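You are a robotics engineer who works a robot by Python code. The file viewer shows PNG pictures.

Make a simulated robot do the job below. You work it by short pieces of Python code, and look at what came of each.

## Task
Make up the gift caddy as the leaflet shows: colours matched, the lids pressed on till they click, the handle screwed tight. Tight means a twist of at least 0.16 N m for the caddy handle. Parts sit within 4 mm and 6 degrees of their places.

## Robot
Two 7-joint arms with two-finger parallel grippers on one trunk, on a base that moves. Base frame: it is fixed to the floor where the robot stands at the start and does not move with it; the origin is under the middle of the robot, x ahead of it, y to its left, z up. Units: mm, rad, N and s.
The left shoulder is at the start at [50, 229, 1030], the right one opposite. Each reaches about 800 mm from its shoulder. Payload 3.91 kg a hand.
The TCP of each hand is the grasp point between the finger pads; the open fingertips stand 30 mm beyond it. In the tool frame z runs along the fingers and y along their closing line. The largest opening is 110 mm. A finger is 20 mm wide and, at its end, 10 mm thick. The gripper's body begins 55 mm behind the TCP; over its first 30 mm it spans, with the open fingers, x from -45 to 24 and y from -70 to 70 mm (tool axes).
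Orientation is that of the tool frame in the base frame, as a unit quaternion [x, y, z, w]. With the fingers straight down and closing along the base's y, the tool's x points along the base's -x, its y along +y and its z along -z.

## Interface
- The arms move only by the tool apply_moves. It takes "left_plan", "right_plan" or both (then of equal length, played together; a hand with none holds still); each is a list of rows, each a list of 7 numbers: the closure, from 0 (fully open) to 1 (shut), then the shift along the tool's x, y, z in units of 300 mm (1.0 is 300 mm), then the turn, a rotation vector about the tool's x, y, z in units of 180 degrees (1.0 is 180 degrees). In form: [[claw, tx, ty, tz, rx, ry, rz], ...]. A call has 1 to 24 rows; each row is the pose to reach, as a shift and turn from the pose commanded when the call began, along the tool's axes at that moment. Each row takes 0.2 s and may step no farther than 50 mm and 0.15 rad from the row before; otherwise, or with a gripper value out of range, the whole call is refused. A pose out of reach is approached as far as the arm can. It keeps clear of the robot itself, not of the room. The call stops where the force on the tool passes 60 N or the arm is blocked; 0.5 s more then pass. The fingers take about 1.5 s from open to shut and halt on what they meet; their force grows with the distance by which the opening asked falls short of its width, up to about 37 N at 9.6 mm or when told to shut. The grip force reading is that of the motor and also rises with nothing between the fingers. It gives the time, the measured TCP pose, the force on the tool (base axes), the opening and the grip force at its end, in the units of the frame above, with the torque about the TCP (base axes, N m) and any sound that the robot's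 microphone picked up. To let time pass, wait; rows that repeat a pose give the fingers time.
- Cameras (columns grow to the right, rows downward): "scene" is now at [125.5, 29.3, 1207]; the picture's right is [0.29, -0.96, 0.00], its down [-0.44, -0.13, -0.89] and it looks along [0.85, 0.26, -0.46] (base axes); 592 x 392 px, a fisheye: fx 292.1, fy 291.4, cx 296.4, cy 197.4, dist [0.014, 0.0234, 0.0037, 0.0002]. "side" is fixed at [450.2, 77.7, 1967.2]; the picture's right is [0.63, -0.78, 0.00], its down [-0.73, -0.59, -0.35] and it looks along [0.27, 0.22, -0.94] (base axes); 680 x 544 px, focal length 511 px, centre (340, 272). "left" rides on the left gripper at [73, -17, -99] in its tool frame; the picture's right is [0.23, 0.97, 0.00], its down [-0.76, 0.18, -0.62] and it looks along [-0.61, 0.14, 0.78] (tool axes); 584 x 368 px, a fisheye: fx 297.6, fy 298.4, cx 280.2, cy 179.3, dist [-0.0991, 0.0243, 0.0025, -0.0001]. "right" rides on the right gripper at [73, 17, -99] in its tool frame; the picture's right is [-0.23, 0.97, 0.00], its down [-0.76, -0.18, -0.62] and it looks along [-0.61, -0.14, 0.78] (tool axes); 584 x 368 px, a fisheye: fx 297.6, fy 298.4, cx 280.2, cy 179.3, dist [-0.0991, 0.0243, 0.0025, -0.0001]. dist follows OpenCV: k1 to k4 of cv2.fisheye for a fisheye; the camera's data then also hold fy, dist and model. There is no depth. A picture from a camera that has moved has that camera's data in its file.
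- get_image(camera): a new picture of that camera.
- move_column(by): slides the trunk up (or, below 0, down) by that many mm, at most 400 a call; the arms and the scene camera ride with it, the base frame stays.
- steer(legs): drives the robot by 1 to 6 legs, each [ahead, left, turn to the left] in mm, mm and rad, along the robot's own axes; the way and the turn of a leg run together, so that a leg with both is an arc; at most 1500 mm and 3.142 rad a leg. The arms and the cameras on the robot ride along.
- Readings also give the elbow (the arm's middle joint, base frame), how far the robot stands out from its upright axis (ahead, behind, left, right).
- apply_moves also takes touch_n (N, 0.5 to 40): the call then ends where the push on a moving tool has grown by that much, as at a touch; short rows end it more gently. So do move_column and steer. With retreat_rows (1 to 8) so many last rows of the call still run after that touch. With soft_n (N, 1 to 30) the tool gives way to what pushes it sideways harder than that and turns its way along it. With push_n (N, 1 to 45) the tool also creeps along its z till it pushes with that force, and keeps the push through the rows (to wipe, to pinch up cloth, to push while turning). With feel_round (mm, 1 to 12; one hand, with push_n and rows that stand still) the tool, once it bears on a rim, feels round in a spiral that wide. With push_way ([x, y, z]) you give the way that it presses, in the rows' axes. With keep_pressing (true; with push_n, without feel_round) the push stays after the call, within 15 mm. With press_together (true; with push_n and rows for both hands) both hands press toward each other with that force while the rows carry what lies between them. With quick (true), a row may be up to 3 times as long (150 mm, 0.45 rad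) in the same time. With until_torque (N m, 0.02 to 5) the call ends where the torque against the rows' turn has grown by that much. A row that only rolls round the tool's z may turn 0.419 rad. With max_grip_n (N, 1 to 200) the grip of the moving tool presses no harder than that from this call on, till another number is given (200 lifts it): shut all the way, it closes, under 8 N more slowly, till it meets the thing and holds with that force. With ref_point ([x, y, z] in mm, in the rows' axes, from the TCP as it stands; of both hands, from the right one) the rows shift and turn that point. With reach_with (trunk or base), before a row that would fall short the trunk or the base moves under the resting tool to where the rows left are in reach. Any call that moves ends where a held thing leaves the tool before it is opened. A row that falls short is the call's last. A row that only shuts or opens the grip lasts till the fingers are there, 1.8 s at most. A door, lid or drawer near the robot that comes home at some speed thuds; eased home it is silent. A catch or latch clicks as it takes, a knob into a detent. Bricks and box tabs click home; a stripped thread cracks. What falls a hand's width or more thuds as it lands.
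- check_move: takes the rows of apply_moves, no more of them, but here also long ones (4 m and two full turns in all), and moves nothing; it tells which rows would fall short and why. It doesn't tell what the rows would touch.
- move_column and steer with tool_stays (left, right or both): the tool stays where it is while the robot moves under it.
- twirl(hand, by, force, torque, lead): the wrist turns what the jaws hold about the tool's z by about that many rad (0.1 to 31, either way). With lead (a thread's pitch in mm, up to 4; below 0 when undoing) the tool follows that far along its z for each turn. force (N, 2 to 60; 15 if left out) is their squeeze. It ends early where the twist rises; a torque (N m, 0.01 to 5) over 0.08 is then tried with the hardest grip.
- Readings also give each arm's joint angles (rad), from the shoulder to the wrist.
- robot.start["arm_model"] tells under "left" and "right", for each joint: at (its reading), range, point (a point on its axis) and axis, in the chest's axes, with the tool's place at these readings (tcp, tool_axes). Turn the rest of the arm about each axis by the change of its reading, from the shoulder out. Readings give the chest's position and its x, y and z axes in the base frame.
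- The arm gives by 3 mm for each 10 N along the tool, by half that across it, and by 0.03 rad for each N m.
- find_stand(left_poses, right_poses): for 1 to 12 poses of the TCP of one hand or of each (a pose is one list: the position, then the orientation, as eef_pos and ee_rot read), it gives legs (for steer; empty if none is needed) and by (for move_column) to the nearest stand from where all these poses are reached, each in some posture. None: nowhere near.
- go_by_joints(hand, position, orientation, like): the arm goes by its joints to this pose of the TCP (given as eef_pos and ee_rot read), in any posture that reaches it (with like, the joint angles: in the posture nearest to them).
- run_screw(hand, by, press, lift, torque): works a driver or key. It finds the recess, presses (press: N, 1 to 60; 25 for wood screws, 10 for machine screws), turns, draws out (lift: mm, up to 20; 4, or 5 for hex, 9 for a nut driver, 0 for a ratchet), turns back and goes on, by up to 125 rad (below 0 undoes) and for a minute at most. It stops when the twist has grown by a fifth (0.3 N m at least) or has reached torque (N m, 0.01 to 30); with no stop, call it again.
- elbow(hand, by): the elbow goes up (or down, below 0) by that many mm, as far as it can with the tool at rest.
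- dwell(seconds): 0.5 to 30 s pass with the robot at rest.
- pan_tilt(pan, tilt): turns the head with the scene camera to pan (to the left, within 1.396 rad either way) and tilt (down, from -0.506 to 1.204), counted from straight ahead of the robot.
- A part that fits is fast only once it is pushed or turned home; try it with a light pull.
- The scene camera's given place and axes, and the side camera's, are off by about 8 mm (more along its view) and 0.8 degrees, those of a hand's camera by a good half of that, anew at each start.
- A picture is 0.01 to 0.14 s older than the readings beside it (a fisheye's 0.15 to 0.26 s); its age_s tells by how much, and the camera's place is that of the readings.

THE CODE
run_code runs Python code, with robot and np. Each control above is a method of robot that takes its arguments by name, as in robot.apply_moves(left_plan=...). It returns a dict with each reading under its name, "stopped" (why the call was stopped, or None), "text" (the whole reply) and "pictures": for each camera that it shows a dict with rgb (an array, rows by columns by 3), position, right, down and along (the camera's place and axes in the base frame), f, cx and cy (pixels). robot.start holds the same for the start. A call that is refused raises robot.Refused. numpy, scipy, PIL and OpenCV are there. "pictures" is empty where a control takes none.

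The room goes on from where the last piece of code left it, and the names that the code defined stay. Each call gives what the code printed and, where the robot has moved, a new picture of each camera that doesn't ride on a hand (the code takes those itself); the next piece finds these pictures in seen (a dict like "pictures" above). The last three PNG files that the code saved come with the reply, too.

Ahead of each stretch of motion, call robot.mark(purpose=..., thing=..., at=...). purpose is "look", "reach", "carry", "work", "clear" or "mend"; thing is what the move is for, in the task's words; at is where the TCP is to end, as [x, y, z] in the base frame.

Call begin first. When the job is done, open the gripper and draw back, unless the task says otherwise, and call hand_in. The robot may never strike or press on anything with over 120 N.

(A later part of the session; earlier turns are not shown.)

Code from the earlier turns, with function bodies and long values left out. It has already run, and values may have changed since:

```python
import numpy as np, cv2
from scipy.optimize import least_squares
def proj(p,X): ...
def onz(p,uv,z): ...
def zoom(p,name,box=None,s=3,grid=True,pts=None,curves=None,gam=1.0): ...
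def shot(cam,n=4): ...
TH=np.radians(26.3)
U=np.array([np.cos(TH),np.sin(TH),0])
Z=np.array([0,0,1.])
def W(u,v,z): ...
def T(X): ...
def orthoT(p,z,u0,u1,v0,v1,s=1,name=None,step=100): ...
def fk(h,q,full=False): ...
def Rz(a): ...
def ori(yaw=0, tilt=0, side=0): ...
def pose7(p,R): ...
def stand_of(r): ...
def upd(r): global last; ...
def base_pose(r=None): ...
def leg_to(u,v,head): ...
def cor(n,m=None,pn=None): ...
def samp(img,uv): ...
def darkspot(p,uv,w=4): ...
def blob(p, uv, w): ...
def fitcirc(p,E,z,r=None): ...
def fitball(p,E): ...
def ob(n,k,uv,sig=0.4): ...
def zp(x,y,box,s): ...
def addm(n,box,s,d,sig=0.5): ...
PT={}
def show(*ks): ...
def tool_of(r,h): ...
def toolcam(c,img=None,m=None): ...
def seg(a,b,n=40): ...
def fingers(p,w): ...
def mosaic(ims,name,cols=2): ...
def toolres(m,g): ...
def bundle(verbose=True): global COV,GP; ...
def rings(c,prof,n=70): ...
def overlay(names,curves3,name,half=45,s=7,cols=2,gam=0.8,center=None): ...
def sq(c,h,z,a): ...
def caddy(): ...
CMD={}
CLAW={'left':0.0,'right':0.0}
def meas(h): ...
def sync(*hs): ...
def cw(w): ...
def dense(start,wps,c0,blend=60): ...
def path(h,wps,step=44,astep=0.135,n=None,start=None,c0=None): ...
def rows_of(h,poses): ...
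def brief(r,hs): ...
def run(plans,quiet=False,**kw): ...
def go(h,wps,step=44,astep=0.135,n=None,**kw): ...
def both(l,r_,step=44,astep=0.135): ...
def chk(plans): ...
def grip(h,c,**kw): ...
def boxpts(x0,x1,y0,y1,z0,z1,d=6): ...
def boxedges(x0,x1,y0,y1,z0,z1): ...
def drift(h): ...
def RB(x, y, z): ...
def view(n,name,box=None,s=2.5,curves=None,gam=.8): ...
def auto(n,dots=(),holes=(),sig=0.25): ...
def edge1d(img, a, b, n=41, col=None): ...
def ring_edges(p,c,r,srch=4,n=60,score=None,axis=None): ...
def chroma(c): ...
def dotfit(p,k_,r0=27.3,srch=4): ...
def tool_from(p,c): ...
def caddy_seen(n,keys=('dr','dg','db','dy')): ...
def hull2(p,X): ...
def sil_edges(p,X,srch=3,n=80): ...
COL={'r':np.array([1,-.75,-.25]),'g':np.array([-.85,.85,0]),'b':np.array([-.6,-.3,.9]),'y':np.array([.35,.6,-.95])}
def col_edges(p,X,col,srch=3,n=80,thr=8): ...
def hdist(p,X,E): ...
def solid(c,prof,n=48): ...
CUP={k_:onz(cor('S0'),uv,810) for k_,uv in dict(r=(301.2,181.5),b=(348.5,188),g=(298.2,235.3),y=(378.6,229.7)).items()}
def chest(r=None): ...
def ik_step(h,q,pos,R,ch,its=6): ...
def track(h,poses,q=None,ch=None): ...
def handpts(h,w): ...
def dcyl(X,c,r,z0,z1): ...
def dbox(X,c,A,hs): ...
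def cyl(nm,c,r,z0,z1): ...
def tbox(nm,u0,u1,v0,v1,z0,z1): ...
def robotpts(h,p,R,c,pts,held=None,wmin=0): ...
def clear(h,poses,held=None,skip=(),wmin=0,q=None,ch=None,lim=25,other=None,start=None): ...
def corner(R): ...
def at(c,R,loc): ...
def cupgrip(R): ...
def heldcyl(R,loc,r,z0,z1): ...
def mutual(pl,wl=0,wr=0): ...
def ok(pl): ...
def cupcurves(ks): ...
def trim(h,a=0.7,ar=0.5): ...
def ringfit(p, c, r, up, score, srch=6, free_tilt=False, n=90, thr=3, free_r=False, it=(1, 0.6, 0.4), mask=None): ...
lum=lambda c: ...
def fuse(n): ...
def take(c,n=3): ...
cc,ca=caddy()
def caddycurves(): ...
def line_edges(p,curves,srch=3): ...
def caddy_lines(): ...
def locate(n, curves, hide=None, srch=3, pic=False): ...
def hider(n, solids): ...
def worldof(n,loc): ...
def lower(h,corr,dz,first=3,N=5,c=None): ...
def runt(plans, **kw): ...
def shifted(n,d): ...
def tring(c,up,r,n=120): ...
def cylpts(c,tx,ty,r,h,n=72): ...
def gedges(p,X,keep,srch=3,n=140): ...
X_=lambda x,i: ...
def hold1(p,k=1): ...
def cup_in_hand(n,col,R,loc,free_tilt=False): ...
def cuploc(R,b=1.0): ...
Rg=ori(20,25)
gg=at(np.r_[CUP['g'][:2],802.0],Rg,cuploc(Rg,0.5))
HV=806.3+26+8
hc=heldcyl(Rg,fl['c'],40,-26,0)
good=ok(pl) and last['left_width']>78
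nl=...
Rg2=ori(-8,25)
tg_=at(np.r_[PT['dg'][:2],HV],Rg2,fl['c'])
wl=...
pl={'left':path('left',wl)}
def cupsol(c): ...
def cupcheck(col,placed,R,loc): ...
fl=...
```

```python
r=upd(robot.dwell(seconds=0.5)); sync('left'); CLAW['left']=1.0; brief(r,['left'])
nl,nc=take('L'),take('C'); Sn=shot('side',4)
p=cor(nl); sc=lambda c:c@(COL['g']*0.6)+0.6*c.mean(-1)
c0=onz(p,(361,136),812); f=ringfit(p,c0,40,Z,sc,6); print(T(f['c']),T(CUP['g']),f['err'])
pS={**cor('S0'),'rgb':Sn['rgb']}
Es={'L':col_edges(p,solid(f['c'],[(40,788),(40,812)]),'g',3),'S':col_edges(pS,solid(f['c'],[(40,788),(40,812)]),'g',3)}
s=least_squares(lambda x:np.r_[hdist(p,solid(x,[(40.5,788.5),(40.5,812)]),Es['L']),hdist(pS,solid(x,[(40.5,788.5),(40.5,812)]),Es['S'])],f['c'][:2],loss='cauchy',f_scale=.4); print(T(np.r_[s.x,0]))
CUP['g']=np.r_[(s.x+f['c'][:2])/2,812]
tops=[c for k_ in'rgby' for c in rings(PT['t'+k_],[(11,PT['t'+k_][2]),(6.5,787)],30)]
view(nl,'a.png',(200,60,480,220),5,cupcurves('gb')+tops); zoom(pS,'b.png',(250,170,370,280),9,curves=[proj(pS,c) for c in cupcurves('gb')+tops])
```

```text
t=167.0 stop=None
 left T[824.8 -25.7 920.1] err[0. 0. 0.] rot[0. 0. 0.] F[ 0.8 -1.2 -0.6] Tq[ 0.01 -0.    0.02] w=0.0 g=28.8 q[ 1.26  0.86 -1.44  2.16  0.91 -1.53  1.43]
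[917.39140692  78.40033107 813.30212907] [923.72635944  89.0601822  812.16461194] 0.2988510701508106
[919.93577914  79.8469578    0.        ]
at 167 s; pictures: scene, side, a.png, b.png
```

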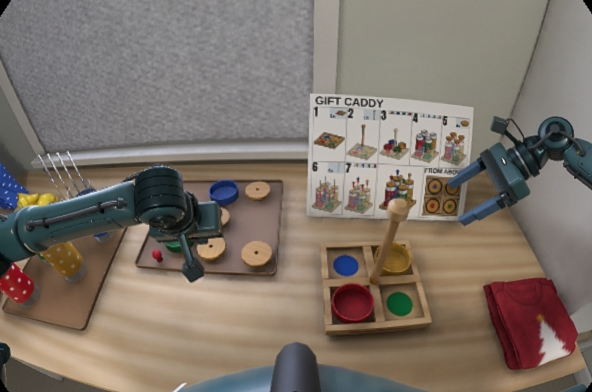

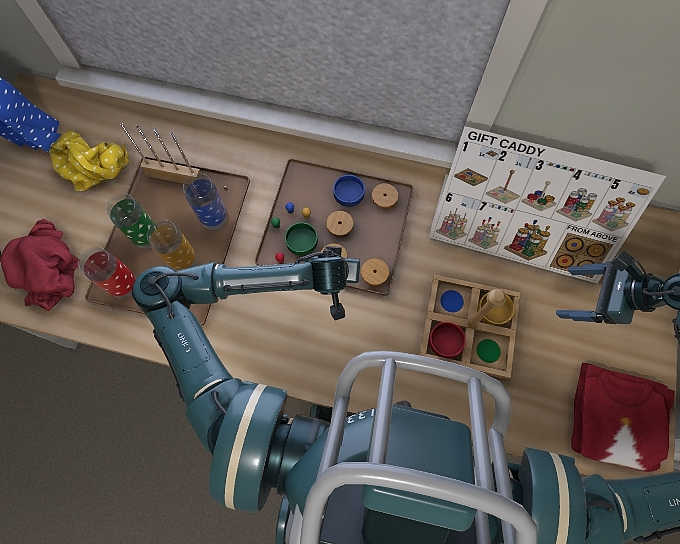

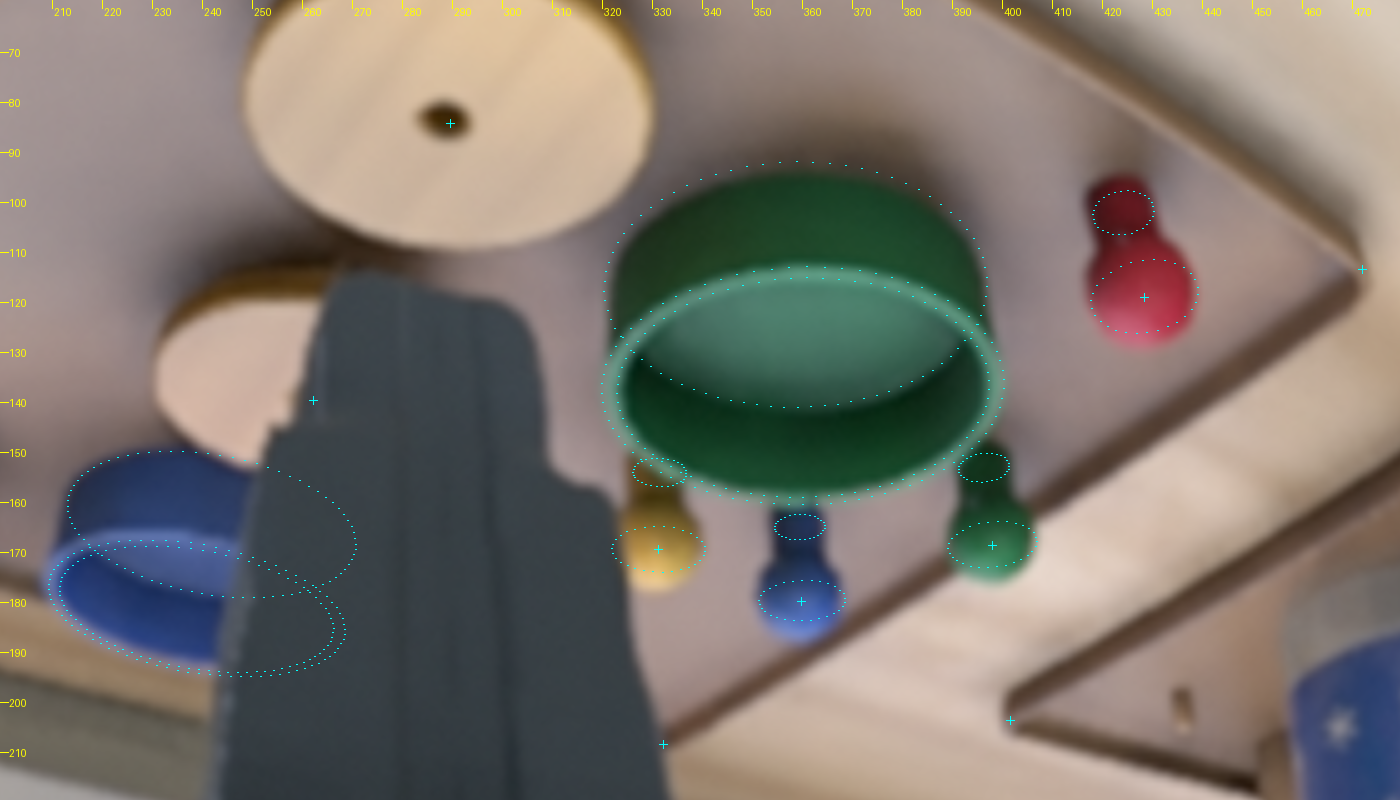

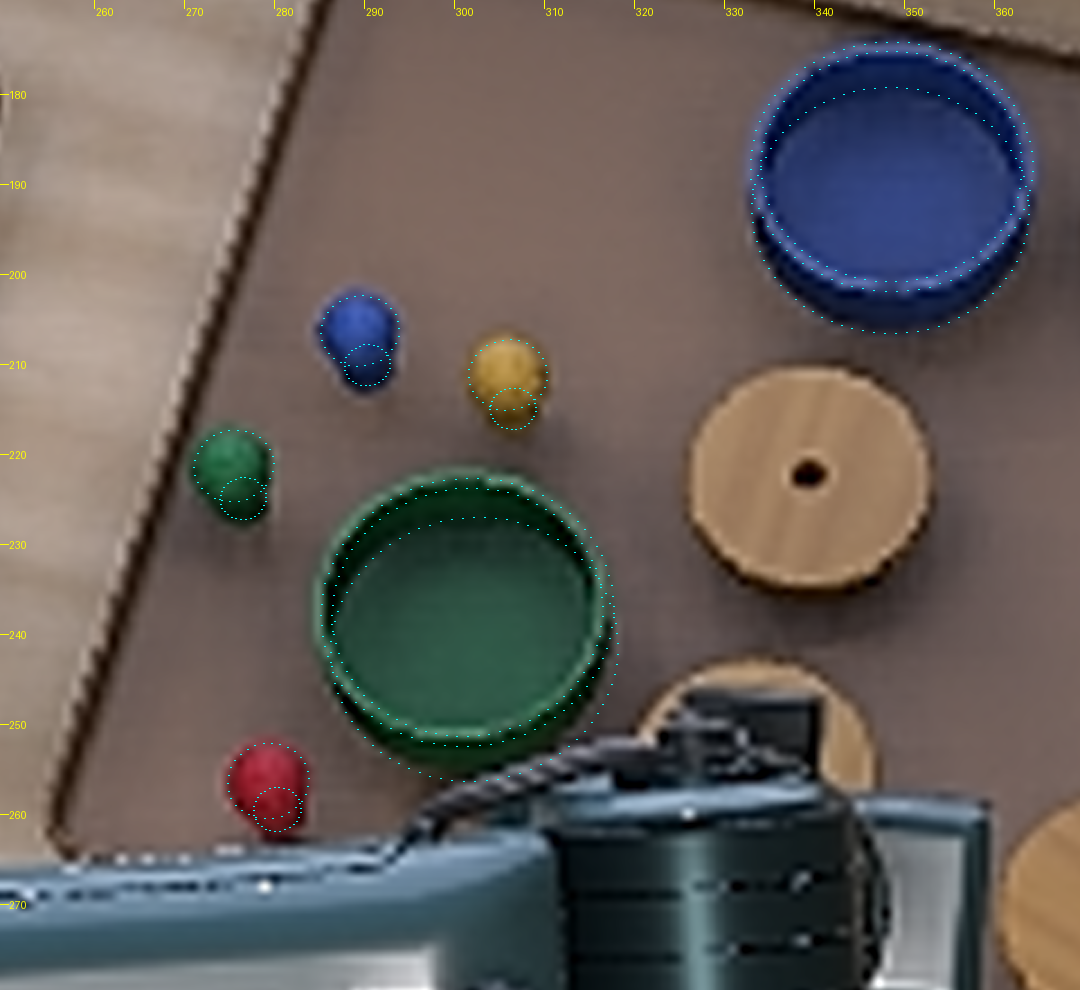

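```python
cyl('cupg',CUP['g'],40,786,812)
Rg=ori(20,12); gg=at(np.r_[CUP['g'][:2],796.0],Rg,corner(Rg)-[5,0,0])
pl={'left':path('left',[(gg+W(-30,-35,80),Rg,cw(75),40),(gg+[0,0,45],Rg,cw(92))],n=9)}
pl['left']=[(p,R,min(c,cw(92)+max(0,(5-i))*0.16)) for i,(p,R,c) in enumerate(pl['left'])]
pl['left']+=[(gg+[0,0,d],Rg,cw(92)) for d in(28,12,3,0)]
print([round(110*(1-c)) for _,_,c in pl['left']]); clear('left',pl['left'],skip=['table'])
if ok(pl):
    robot.mark(purpose='mend',thing='green cup (grip it again)',at=list(gg))
    r=run(pl)
    nl=take('L'); fl=cup_in_hand(nl,'g',Rg,Rg.T@(CUP['g']-gg)); fl['im'].save('a.png')
```

```text
[8, 24, 39, 57, 74, 92, 92, 92, 92, 92, 92, 92, 92]
left 13 rows; ik err 0.0 q [ 1.16  0.82 -1.42  1.52  1.11 -1.3   1.09] limit margin [1.7  1.22 1.13 0.37 1.69 0.48 1.58] elbow [ 642.  240. 1067.]
    [(6.0, 'finger', 'cupg', 10), (10.7, 'finger', 'lc', 12), (16.8, 'finger', 'la', 12), (18.4, 'finger', 'topr', 12)]
every row is in reach
t=170.0 stop=None
 left T[917.3  79.8 827.9] err[-0.1  1.2  1.5] rot[-0.05 -0.    0.38] F[-0.5 -0.1  1. ] Tq[0.01 0.02 0.  ] w=92.2 g=0.0 q[ 1.16  0.83 -1.41  1.52  1.12 -1.31  1.09]
  >> left joints allow a turn about the tool's z of: [4.189, -3.142]
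L22 rim in tool [-0.16  0.32 17.03] world diff [ 2.1   1.1  -2.24] tilt [-0. -0.] 89 0.21
at 170 s; pictures: scene, side, a.png
```

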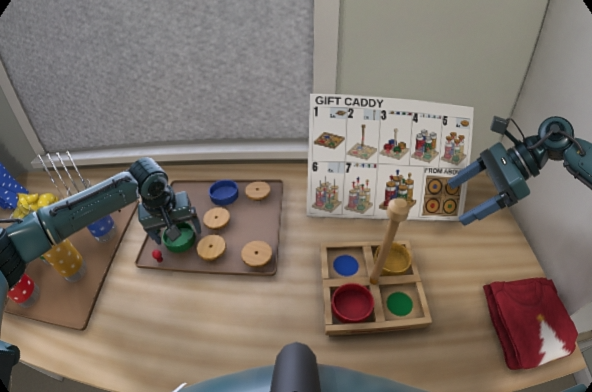

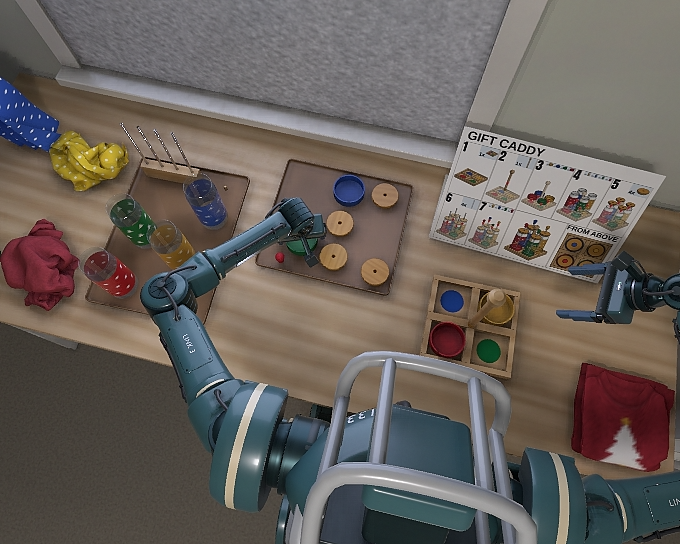

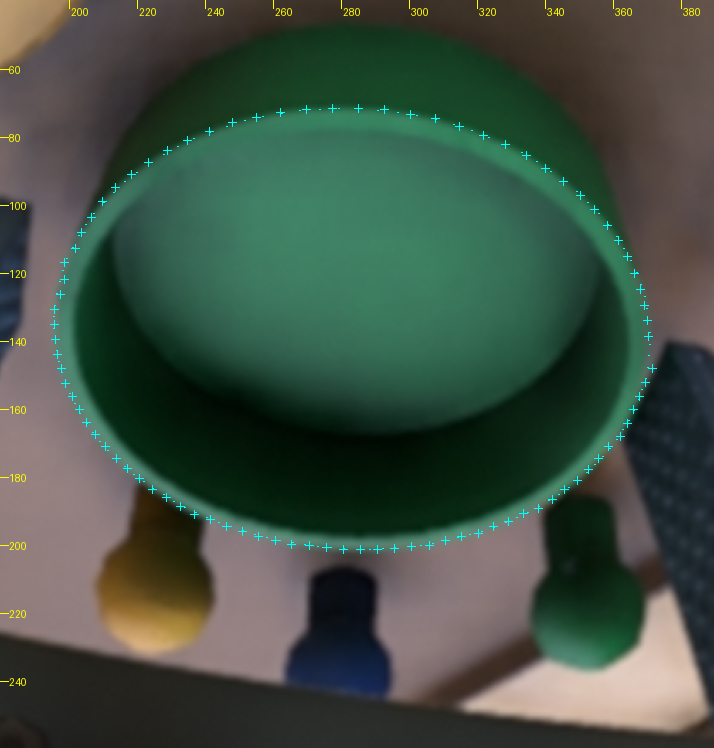

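```python
trim('left',.5)
p0=CMD['left'][0]-[0,0,1.5]
r=run({'left':[(p0,Rg,cw(88))]},quiet=True)
r=grip('left',1.0,max_grip_n=15)
nl=take('L'); fl=cup_in_hand(nl,'g',Rg,fl['c'],True)
r=run({'left':[(p0+[0,0,d],Rg,1.0) for d in(5,14,24)]})
nl=take('L'); fl=cup_in_hand(nl,'g',Rg,fl['c'],True); fl['im'].save('a.png')
```

```text
t=170.6 stop=None
 left T[918.2  79.2 826.6] err[ 0.9 -0.1  1. ] rot[-0.05 -0.12  0.38] F[ 0.5 -0.7  0.6] Tq[ 0.02 -0.03 -0.01] w=88.0 g=0.0 q[ 1.16  0.83 -1.41  1.52  1.11 -1.31  1.08]
  >> left joints allow a turn about the tool's z of: [4.189, -3.142]
t=171.6 stop=None
 left T[916.7  80.6 827.1] err[-0.7  1.3  1.5] rot[-0.11  0.03 -0.14] F[-0.2 -0.2  0.8] Tq[ 0.    0.01 -0.01] w=78.9 g=14.0 q[ 1.16  0.83 -1.41  1.52  1.11 -1.31  1.08]
  >> left joints allow a turn about the tool's z of: [4.189, -3.142]
L23 rim in tool [-1.5  -0.08 16.64] world diff [1.29 0.05 0.66] tilt [-0.3 -0.3] 90 0.13
t=172.6 stop=None
 left T[919.3  80.9 850.3] err[1.9 1.6 0.7] rot[-0.11  0.03 -0.14] F[-0.4 -0.5 -0.3] Tq[-0.02 -0.   -0.02] w=78.9 g=14.1 q[ 1.2   0.84 -1.41  1.54  1.15 -1.34  1.08]
  >> left joints allow a turn about the tool's z of: [4.189, -1.92]
L24 rim in tool [-1.63 -0.1  16.84] world diff [ 0.16  0.04 -0.18] tilt [-0.3 -0.4] 89 0.13
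at 173 s; pictures: scene, side, a.png
```

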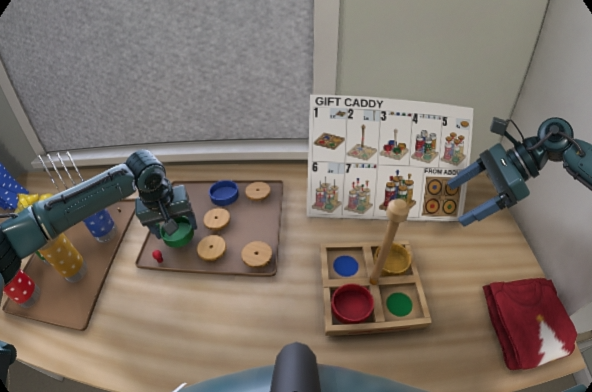

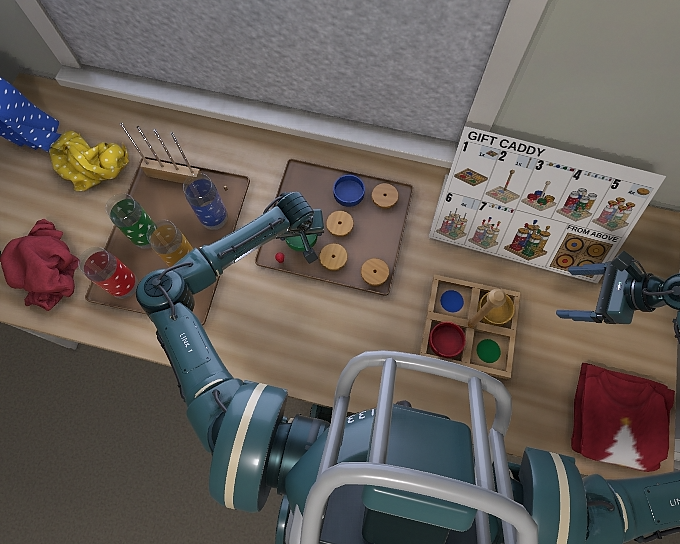

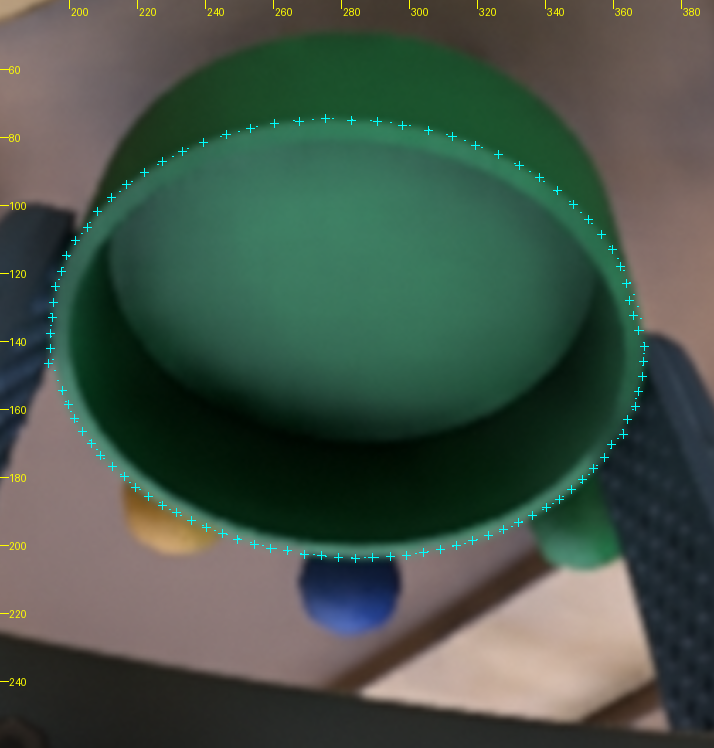

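```python
trim('left',.6)
Rg2=ori(-3,12); tg_=at(np.r_[PT['dg'][:2],HV],Rg2,fl['c'])
wl=[(gg+[0,0,75],Rg,1.,35),(W(745,-130,910),ori(0,12),1.,100),(W(690,-345,905),Rg2,1.,45),(tg_+[0,0,35],Rg2,1.,20),(tg_,Rg2)]
pl={'left':path('left',wl,step=40)}; hc=heldcyl(Rg,fl['c'],40,-26,0)
ext={'left':pl['left']+[(tg_-[0,0,18],Rg2,1.)]}
clear('left',ext['left'],hc,['cupg','table'],86); mutual(pl,80,89)
if ok(ext):
    robot.mark(purpose='carry',thing='green cup',at=list(tg_+[0,0,-19]))
    r=run(pl); fl,rel,up=cupcheck('g','ry',Rg2,fl['c'])
```

```text
left 19 rows; ik err 0.0 q [ 1.17 -0.37 -1.63  1.22  0.98 -1.53  1.57] limit margin [1.69 0.03 0.94 0.38 1.67 0.25 1.23] elbow [ 693. -104. 1044.]
    [(-10.7, 'held', 'base', 18), (0.0, 'finger', 'base', 18), (5.0, 'finger', 'cupr', 18), (18.1, 'held', 'topy', 0), (19.4, 'held', 'cupr', 17), (19.8, 'held', 'cupy', 17), (21.4, 'held', 'rod', 16), (23.0, 'held', 'topr', 0)]
between the arms (63, 'body', 'finger', 16)
every row is in reach
t=176.6 stop=None
 left T[ 737.2 -405.8  853.6] err[-1.1  0.4 -2.8] rot[-0.15 -0.03  0.12] F[ 0.1  0.9 -1.2] Tq[ 0.   -0.02 -0.02] w=78.9 g=14.5 q[ 1.2  -0.36 -1.6   1.26  0.99 -1.57  1.58]
  >> left joints allow a turn about the tool's z of: [4.538, -1.396]
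L25 rim in tool [-1.69 -0.13 16.94] world diff [ 0.08 -0.03 -0.08] tilt [-0.4 -0.2] 56 0.13
L25 shift [-0.42  0.28 -1.95] 62 of 87
R17 shift [-0.36 -0.31 -0.14] 207 of 255
rim [-0.34 -0.65 47.5 ] bottom [-0.15 -0.62 22.5 ]
at 177 s; pictures: scene, side, a.png
```

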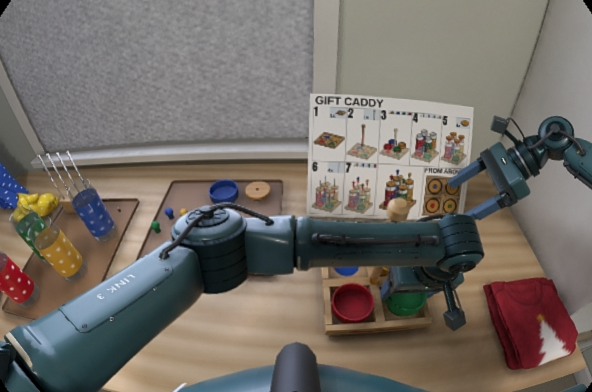

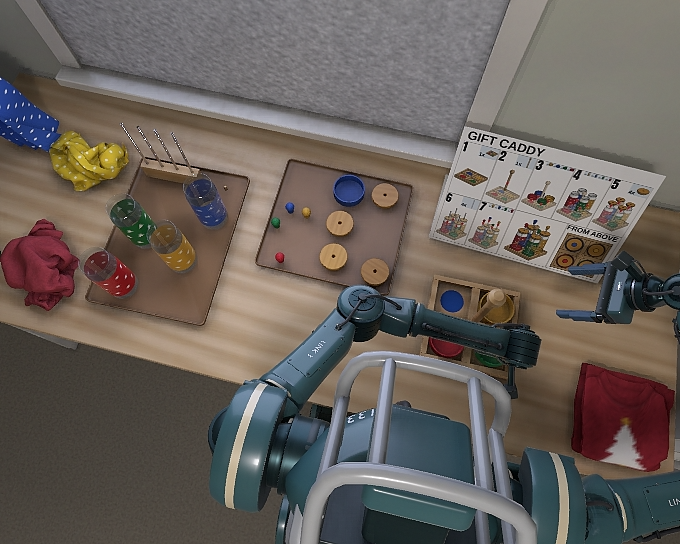

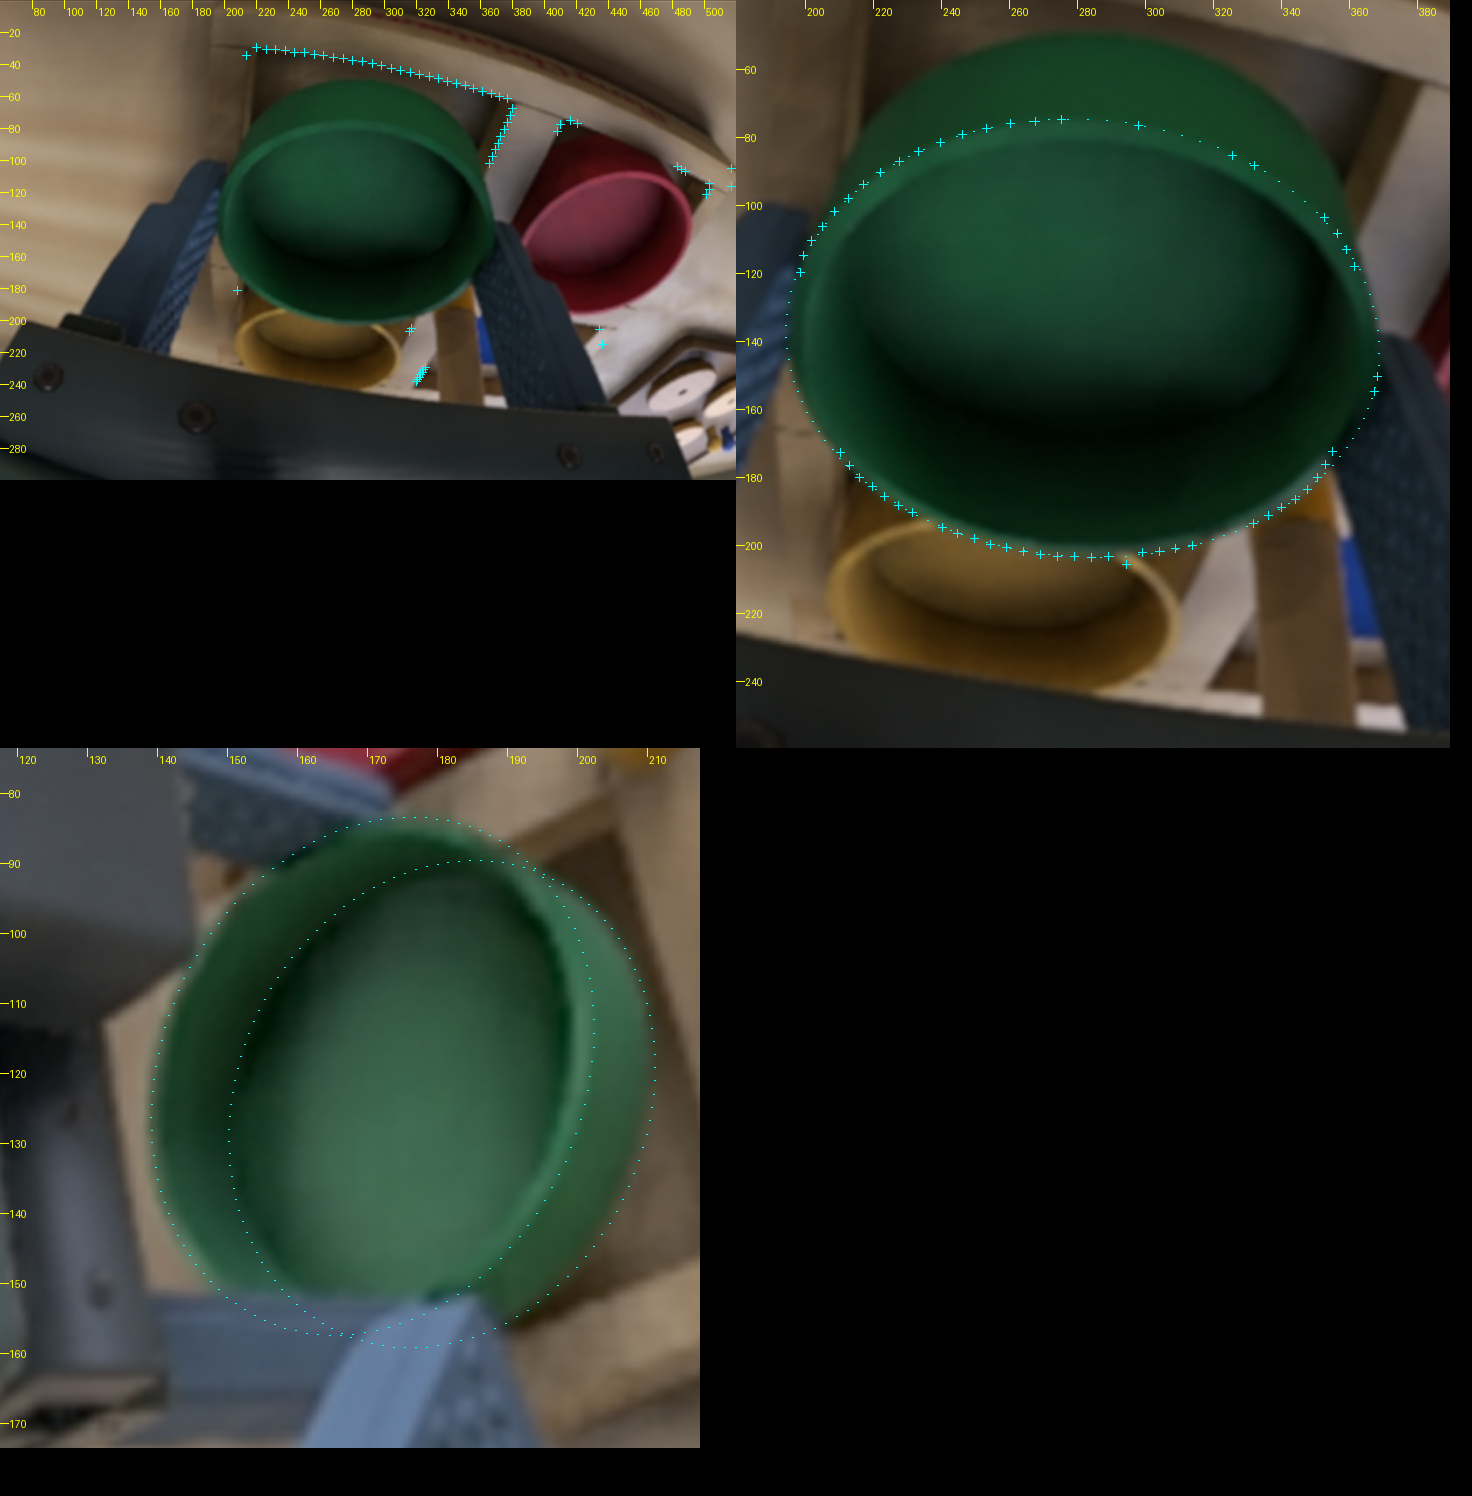

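```python
z0=meas('left')[0][2]
r=runt({'left':lower('left',W(0.3,0.8,0),17.0,0.5,6)},touch_n=6); print(meas('left')[0][2]-z0)
nl=take('L'); fl=cup_in_hand(nl,'g',Rg2,fl['c'],True); hgt=(worldof(nl,fl['c'])-PT['dg']); print(T(hgt))
if hgt[2]<33:
    robot.mark(purpose='clear',thing='green cup',at=list(CMD['left'][0]+[0,0,40]))
    r=run({'left':[(CMD['left'][0],Rg2,cw(86))]},quiet=True)
    nl,nr=take('L'),take('R'); f=cup_in_hand(nl,'g',Rg2,fl['c']+Rg2.T@[0,0,-3.5],True); print(T(worldof(nl,f['c'])-PT['dg']))
    view(nl,'a.png',(60,0,520,300),2.5)
cyl('cupg',PT['dg'],40.5,792,818.5)
Rb=ori(-3,24); gb=at(np.r_[CUP['b'][:2],794.0],Rb,corner(Rb)+Rb.T@U*2.0); print(Rb.T@(CUP['b']-gb))
p0=CMD['left'][0]
wl=[(p0+W(-8,0,45),None,cw(88),25),(W(690,-330,905),ori(-3,12),cw(92),50),(W(790,-120,920),ori(-3,18),cw(92),100),(gb+W(-25,0,75),Rb,cw(92),30),(gb+[0,0,30],Rb,cw(92),0)]
pl={'left':path('left',wl,c0=cw(86))}; pl['left']+=[(gb+[0,0,d],Rb,cw(92)) for d in(14,4,0)]
clear('left',pl['left'],skip=['table']); ok(pl)
```

```text
t=178.5 stop=stopped in row 6 (left hand): the force on the tool changed by as much as was asked; the commanded pose now lies on the row's line, as far along as the tool got
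 left T[ 737.9 -405.8  842.6] err[-0.8 -0.4  3.2] rot[-0.    0.04  0.02] F[-2.3 -0.6 -0.3] Tq[0.02 0.09 0.03] w=78.9 g=13.9 q[ 1.18 -0.36 -1.61  1.24  0.98 -1.55  1.57]
  >> left joints allow a turn about the tool's z of: [4.538, -1.396]
  >> stopped in row 6 (left hand): the force on the tool changed by as much as was asked; the commanded pose now lies on the row's line, as far along as the tool got
-11.0
L26 rim in tool [-1.06 -0.07 16.49] world diff [-0.7   0.09  0.31] tilt [-4.   0.2] 64 0.13
[-1.20626103  0.88363151 34.5468664 ]
[ 0.78719977  0.10467191 14.21815972]
left 20 rows; ik err 0.0 q [ 1.25  0.32 -1.41  0.74  1.14 -1.    0.44] limit margin [1.64 0.04 0.98 0.45 1.71 0.24 1.24] elbow [ 720.  102. 1060.]
    [(1.6, 'finger', 'ld', 19), (5.9, 'finger', 'cupb', 19), (7.9, 'finger', 'cupg', 0), (8.3, 'finger', 'cupr', 0), (18.6, 'finger', 'base', 0)]
every row is in reach
at 179 s; pictures: scene, side
```

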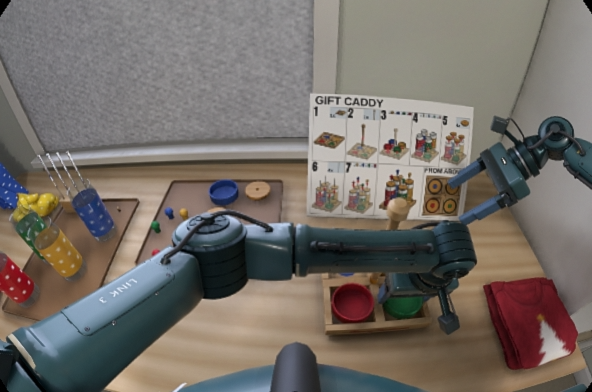

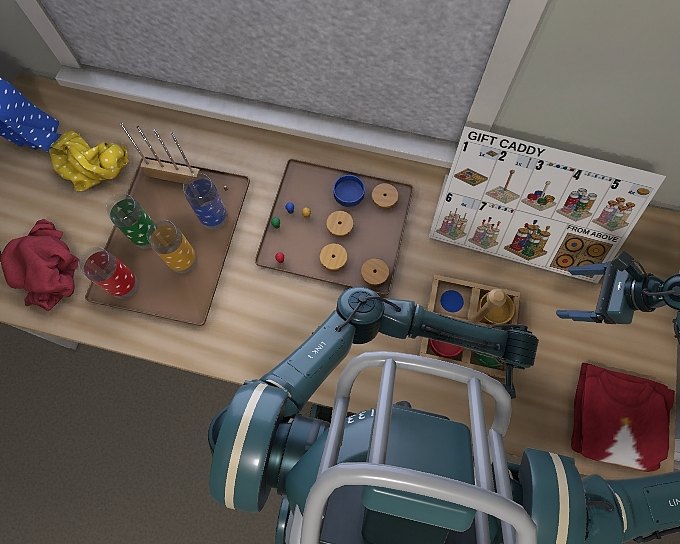

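```python
z0=meas('left')[0][2]
r=runt({'left':hold1(lower('left',W(-1.3,0,0),6.0,0,4))},touch_n=7); print(meas('left')[0][2]-z0)
nl=take('L'); fl=cup_in_hand(nl,'g',Rg2,fl['c'],True); hgt=(worldof(nl,fl['c'])-PT['dg']); print(T(hgt))
if hgt[2]<32:
    robot.mark(purpose='clear',thing='green cup',at=list(CMD['left'][0]+[0,0,40]))
    r=run({'left':[(CMD['left'][0],Rg2,cw(86))]},quiet=True)
    nl,nr=take('L'),take('R'); f=cup_in_hand(nl,'g',Rg2,fl['c']+Rg2.T@[0,0,-3.5],True); print(T(worldof(nl,f['c'])-PT['dg']))
view(nl,'a.png',(60,0,520,300),2.5)
```

```text
t=180.0 stop=None
 left T[ 737.5 -405.7  837.6] err[ 0.1 -0.3 -1.8] rot[-0.04 -0.06  0.13] F[-1.   1.1  1.8] Tq[ 0.05  0.04 -0.03] w=78.9 g=13.6 q[ 1.16 -0.36 -1.62  1.24  0.97 -1.54  1.57]
  >> left joints allow a turn about the tool's z of: [4.538, -1.222]
-5.0
L27 rim in tool [-0.98 -0.06 16.31] world diff [-0.12  0.01  0.16] tilt [-3.9  0.1] 67 0.14
[-1.58033763  0.20721259 29.36211925]
t=180.6 stop=None
 left T[ 737.5 -406.   837.6] err[ 0.1 -0.5 -1.8] rot[-0.04 -0.06  0.13] F[-0.1 -0.2  0.1] Tq[-0.01  0.02 -0.02] w=86.0 g=0.1 q[ 1.16 -0.36 -1.62  1.24  0.97 -1.54  1.57]
  >> left joints allow a turn about the tool's z of: [4.538, -1.222]
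L28 rim in tool [-2.21 -0.04 20.05] world diff [ 1.98 -0.08  0.09] tilt [-0.3 -0. ] 71 0.18
[ 0.40751882 -0.08461629 25.95845918]
at 181 s; pictures: scene, side, a.png
```

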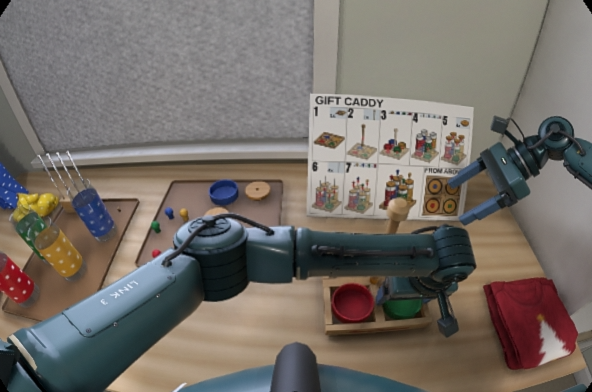

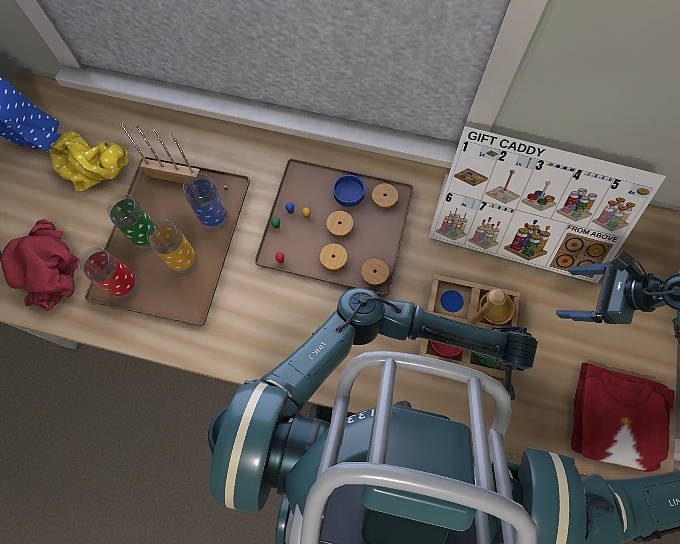

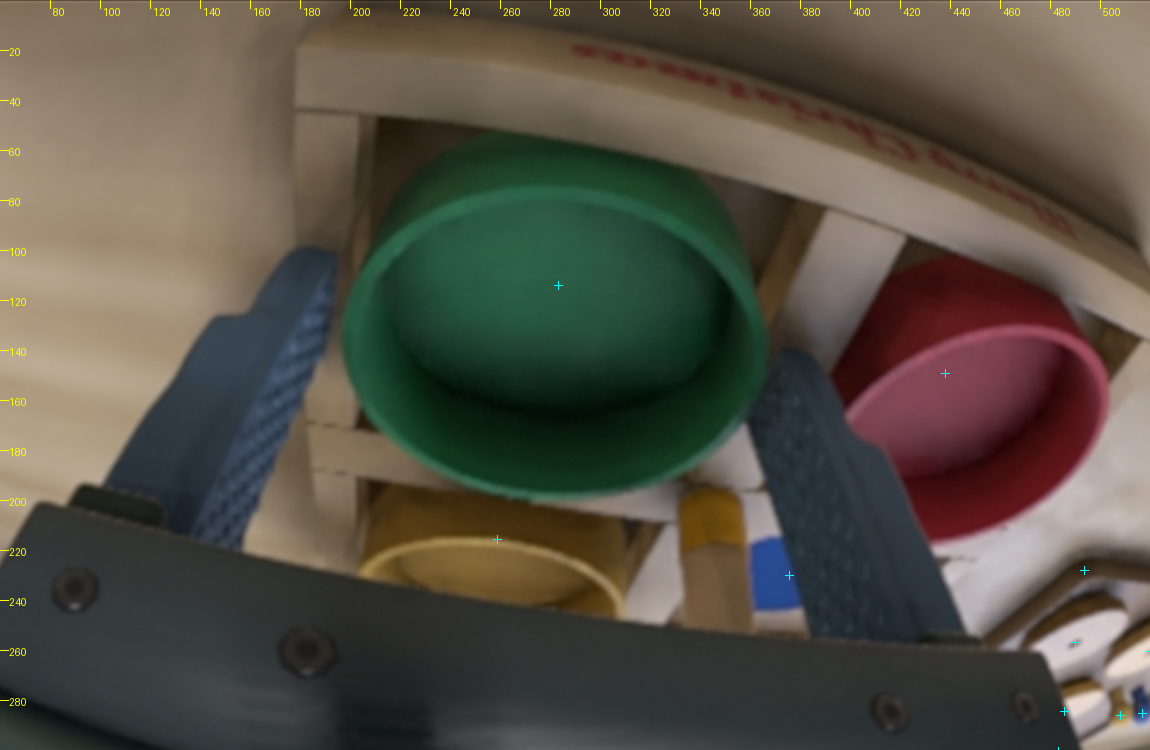

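```python
trim('left',.6)
Rb=ori(-28,24); fdir=Rz(TH+np.radians(-28))[:,0]; gb=at(np.r_[CUP['b'][:2],793.5],Rb,corner(Rb)+Rb.T@fdir*1.5); print(Rb.T@(CUP['b']-gb))
p0=CMD['left'][0]
wl=[(p0+W(-8,0,45),None,cw(88),25),(W(690,-330,905),ori(-3,12),cw(92),50),(W(790,-120,920),ori(-15,18),cw(92),100),(gb+W(-25,0,75),Rb,cw(92),30),(gb+[0,0,30],Rb,cw(92),0)]
pl={'left':path('left',wl)}; ext={'left':pl['left']+[(gb+[0,0,d],Rb,cw(92)) for d in(14,4,0)]}
clear('left',ext['left'],skip=['table'])
if ok(ext):
    robot.mark(purpose='reach',thing='blue cup',at=list(gb))
    r=run(pl); trim('left',.7)
    nl=take('L'); f=ringfit(cor(nl),CUP['b'],40,Z,lambda c:c@(COL['b']*0.6)+0.6*c.mean(-1),6); print(T(f['c']-CUP['b']),f['err'])
    view(nl,'a.png',(60,0,520,300),2.5,cupcurves('b'))
```

```text
[1.03810021e+00 1.84748411e-14 1.35591335e+01]
left 20 rows; ik err 0.0 q [ 1.24  0.32 -1.36  0.63  1.39 -0.97 -0.22] limit margin [1.64 0.04 0.97 0.43 1.47 0.25 1.26] elbow [ 720.  104. 1060.]
    [(3.3, 'finger', 'cupg', 0), (4.4, 'finger', 'cupr', 0), (5.4, 'finger', 'ld', 19), (6.0, 'finger', 'cupb', 17), (11.6, 'finger', 'base', 0)]
every row is in reach
t=184.5 stop=None
 left T[1073.5   -3.4  854.9] err[-0.5 -0.4 -0.1] rot[-0.14 -0.07 -0.08] F[-0.1 -0.3 -0.7] Tq[ 0.03 -0.01  0.01] w=91.5 g=0.1 q[ 1.27  0.37 -1.33  0.73  1.36 -1.03 -0.16]
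  >> left joints allow a turn about the tool's z of: [2.793, -3.142]
[ 2.10557277 -0.7996396  -1.5192949 ] 0.1824886780837633
at 184 s; pictures: scene, side, a.png
```

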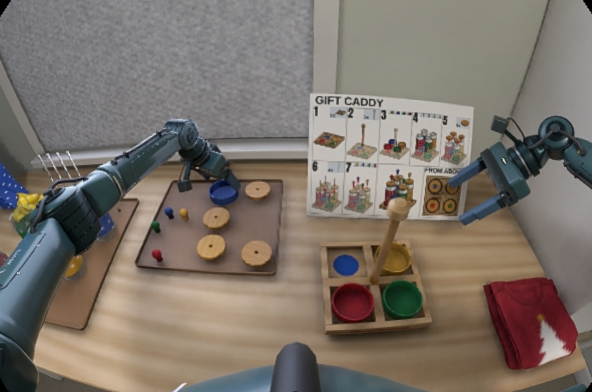

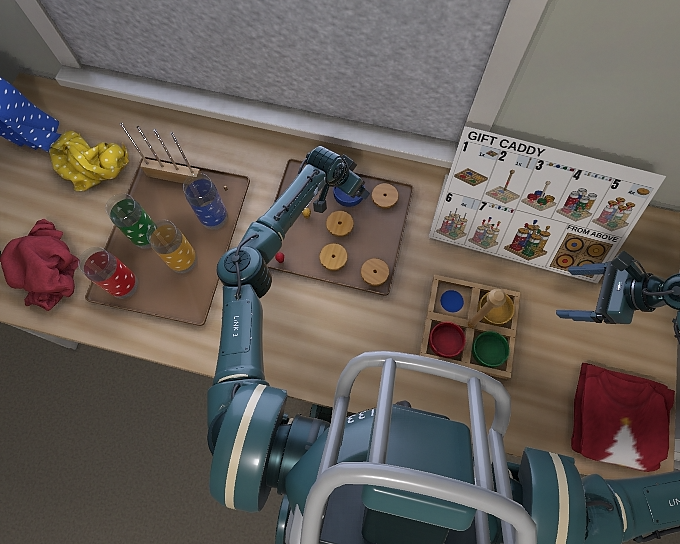

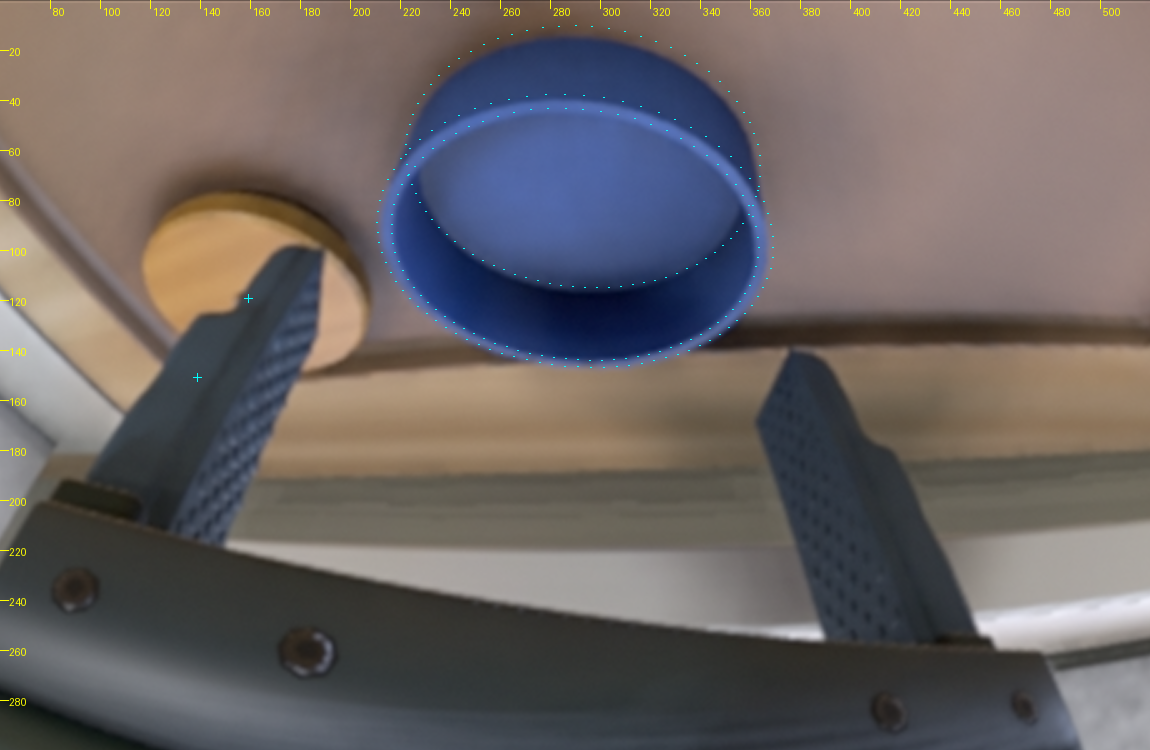

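```python
gb=gb+np.r_[(f['c']-CUP['b'])[:2]*0.8,-0.8]
r=run({'left':[(gb+[0,0,d],Rb,cw(90)) for d in(16,5,0)]},quiet=True)
r=grip('left',1.0,max_grip_n=15)
nl=take('L'); fl=cup_in_hand(nl,'b',Rb,Rb.T@(f['c']-gb),True)
robot.mark(purpose='carry',thing='blue cup',at=list(PT['db']+[0,0,45]))
r=run({'left':[(gb+[0,0,d],Rb,1.0) for d in(5,15,28)]})
nl=take('L'); fl=cup_in_hand(nl,'b',Rb,fl['c'],True); fl['im'].save('a.png')
trim('left',.6)
Rb2=ori(-100,24); tb_=at(np.r_[PT['db'][:2],HV],Rb2,fl['c'])
wl=[(gb+[0,0,70],Rb,1.,30),(W(900,-130,915),ori(-65,24),1.,90),(tb_+W(5,15,45),Rb2,1.,25),(tb_,Rb2)]
pl={'left':path('left',wl,step=40)}; hc=heldcyl(Rb,fl['c'],40,-26,0)
ext={'left':pl['left']+[(tb_-[0,0,16],Rb2,1.)]}
clear('left',ext['left'],hc,['cupb','table'],86); mutual(pl,80,89); ok(ext)
```

```text
t=185.5 stop=None
 left T[1075.2   -4.   825.3] err[-0.5 -0.4  1.1] rot[ 0.13 -0.33 -0.12] F[-0.6  0.2  0.4] Tq[ 0.01 -0.02 -0.02] w=90.6 g=0.0 q[ 1.23  0.31 -1.32  0.62  1.35 -0.98 -0.23]
  >> left joints allow a turn about the tool's z of: [2.793, -3.142]
t=186.4 stop=None
 left T[1075.2   -3.8  825.1] err[-0.5 -0.2  0.9] rot[ 0.13 -0.33 -0.12] F[-0.9 -0.2 -0.6] Tq[ 0.02 -0.01  0.  ] w=79.3 g=13.3 q[ 1.23  0.31 -1.32  0.62  1.35 -0.98 -0.23]
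  >> left joints allow a turn about the tool's z of: [2.793, -3.142]
L30 rim in tool [ 2.000e+00 -1.000e-02  1.373e+01] world diff [-1.14  0.53  0.17] tilt [-0.1  0.4] 90 0.1
t=187.6 stop=None
 left T[1075.2   -3.2  853.5] err[-0.5  0.4  1.3] rot[ 0.11 -0.32 -0.  ] F[-1.   0.3 -0.5] Tq[0.   0.   0.01] w=79.4 g=12.4 q[ 1.28  0.35 -1.35  0.7   1.37 -1.02 -0.18]
  >> left joints allow a turn about the tool's z of: [2.793, -3.142]
L31 rim in tool [ 2.04  0.03 13.69] world diff [-0.03  0.07  0.02] tilt [0.  0.4] 90 0.11
left 15 rows; ik err 0.0 q [ 1.19  0.11 -1.49  1.27  1.45 -1.15 -0.65] limit margin [1.64 0.51 1.07 0.67 1.36 0.77 2.36] elbow [ 722.   39. 1042.]
    [(-8.7, 'held', 'base', 14), (-0.8, 'finger', 'base', 14), (4.0, 'finger', 'cupr', 14), (20.0, 'held', 'cupr', 14), (20.0, 'held', 'cupy', 14), (23.6, 'held', 'rod', 13)]
between the arms (173, 'body', 'finger', 13)
every row is in reach
at 188 s; pictures: scene, side, a.png
```

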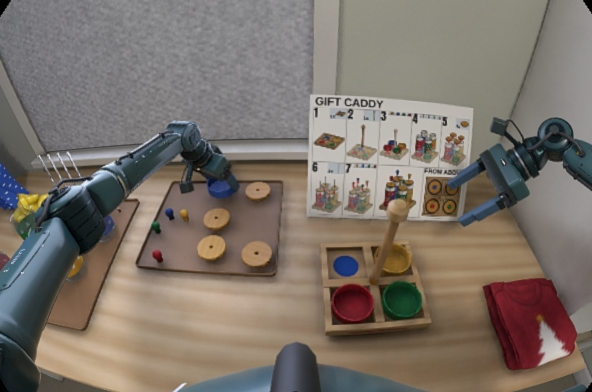

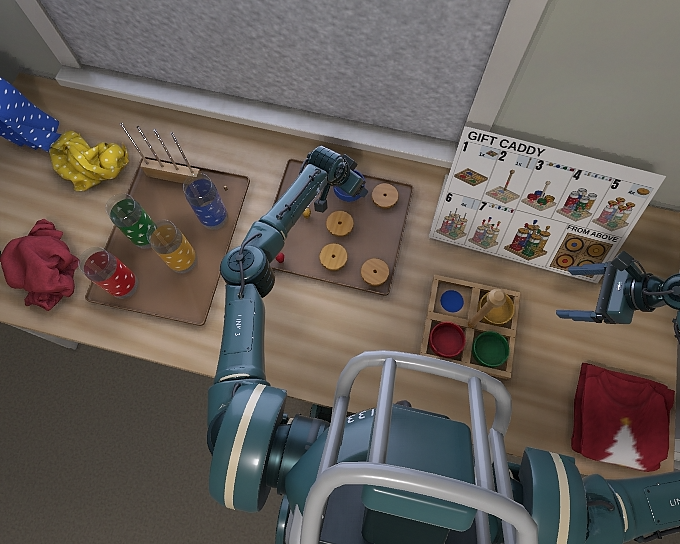

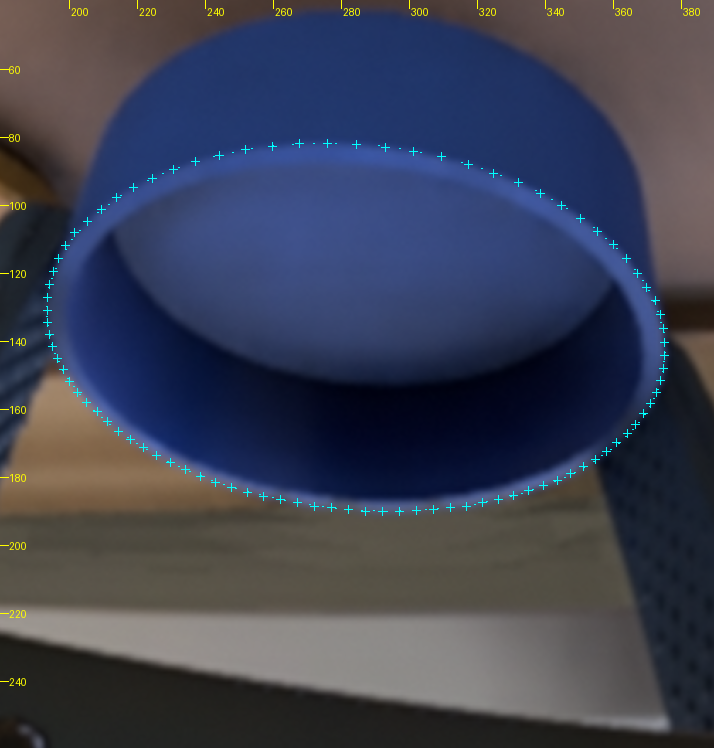

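```python
r=run(pl); fl,rel,up=cupcheck('b','ryg',Rb2,fl['c'])
```

```text
t=190.8 stop=None
 left T[ 845.9 -306.   852.1] err[ 1.3 -2.3 -1.5] rot[0.08 0.3  0.43] F[ 1.1 -0.3 -0.2] Tq[ 0.02 -0.01 -0.01] w=79.4 g=13.1 q[ 1.23  0.11 -1.48  1.29  1.47 -1.17 -0.62]
  >> left joints allow a turn about the tool's z of: [2.269, -3.665]
L32 rim in tool [ 2.02  0.04 13.69] world diff [ 0.01 -0.01  0.01] tilt [0.2 0.2] 67 0.17
L32 shift [-0.36 -0.69 -1.39] 83 of 88
R19 shift [ 0.1  -1.34  1.33] 105 of 133
rim [ 2.28 -1.81 48.98] bottom [ 2.05 -1.87 23.98]
at 191 s; pictures: scene, side, a.png
```

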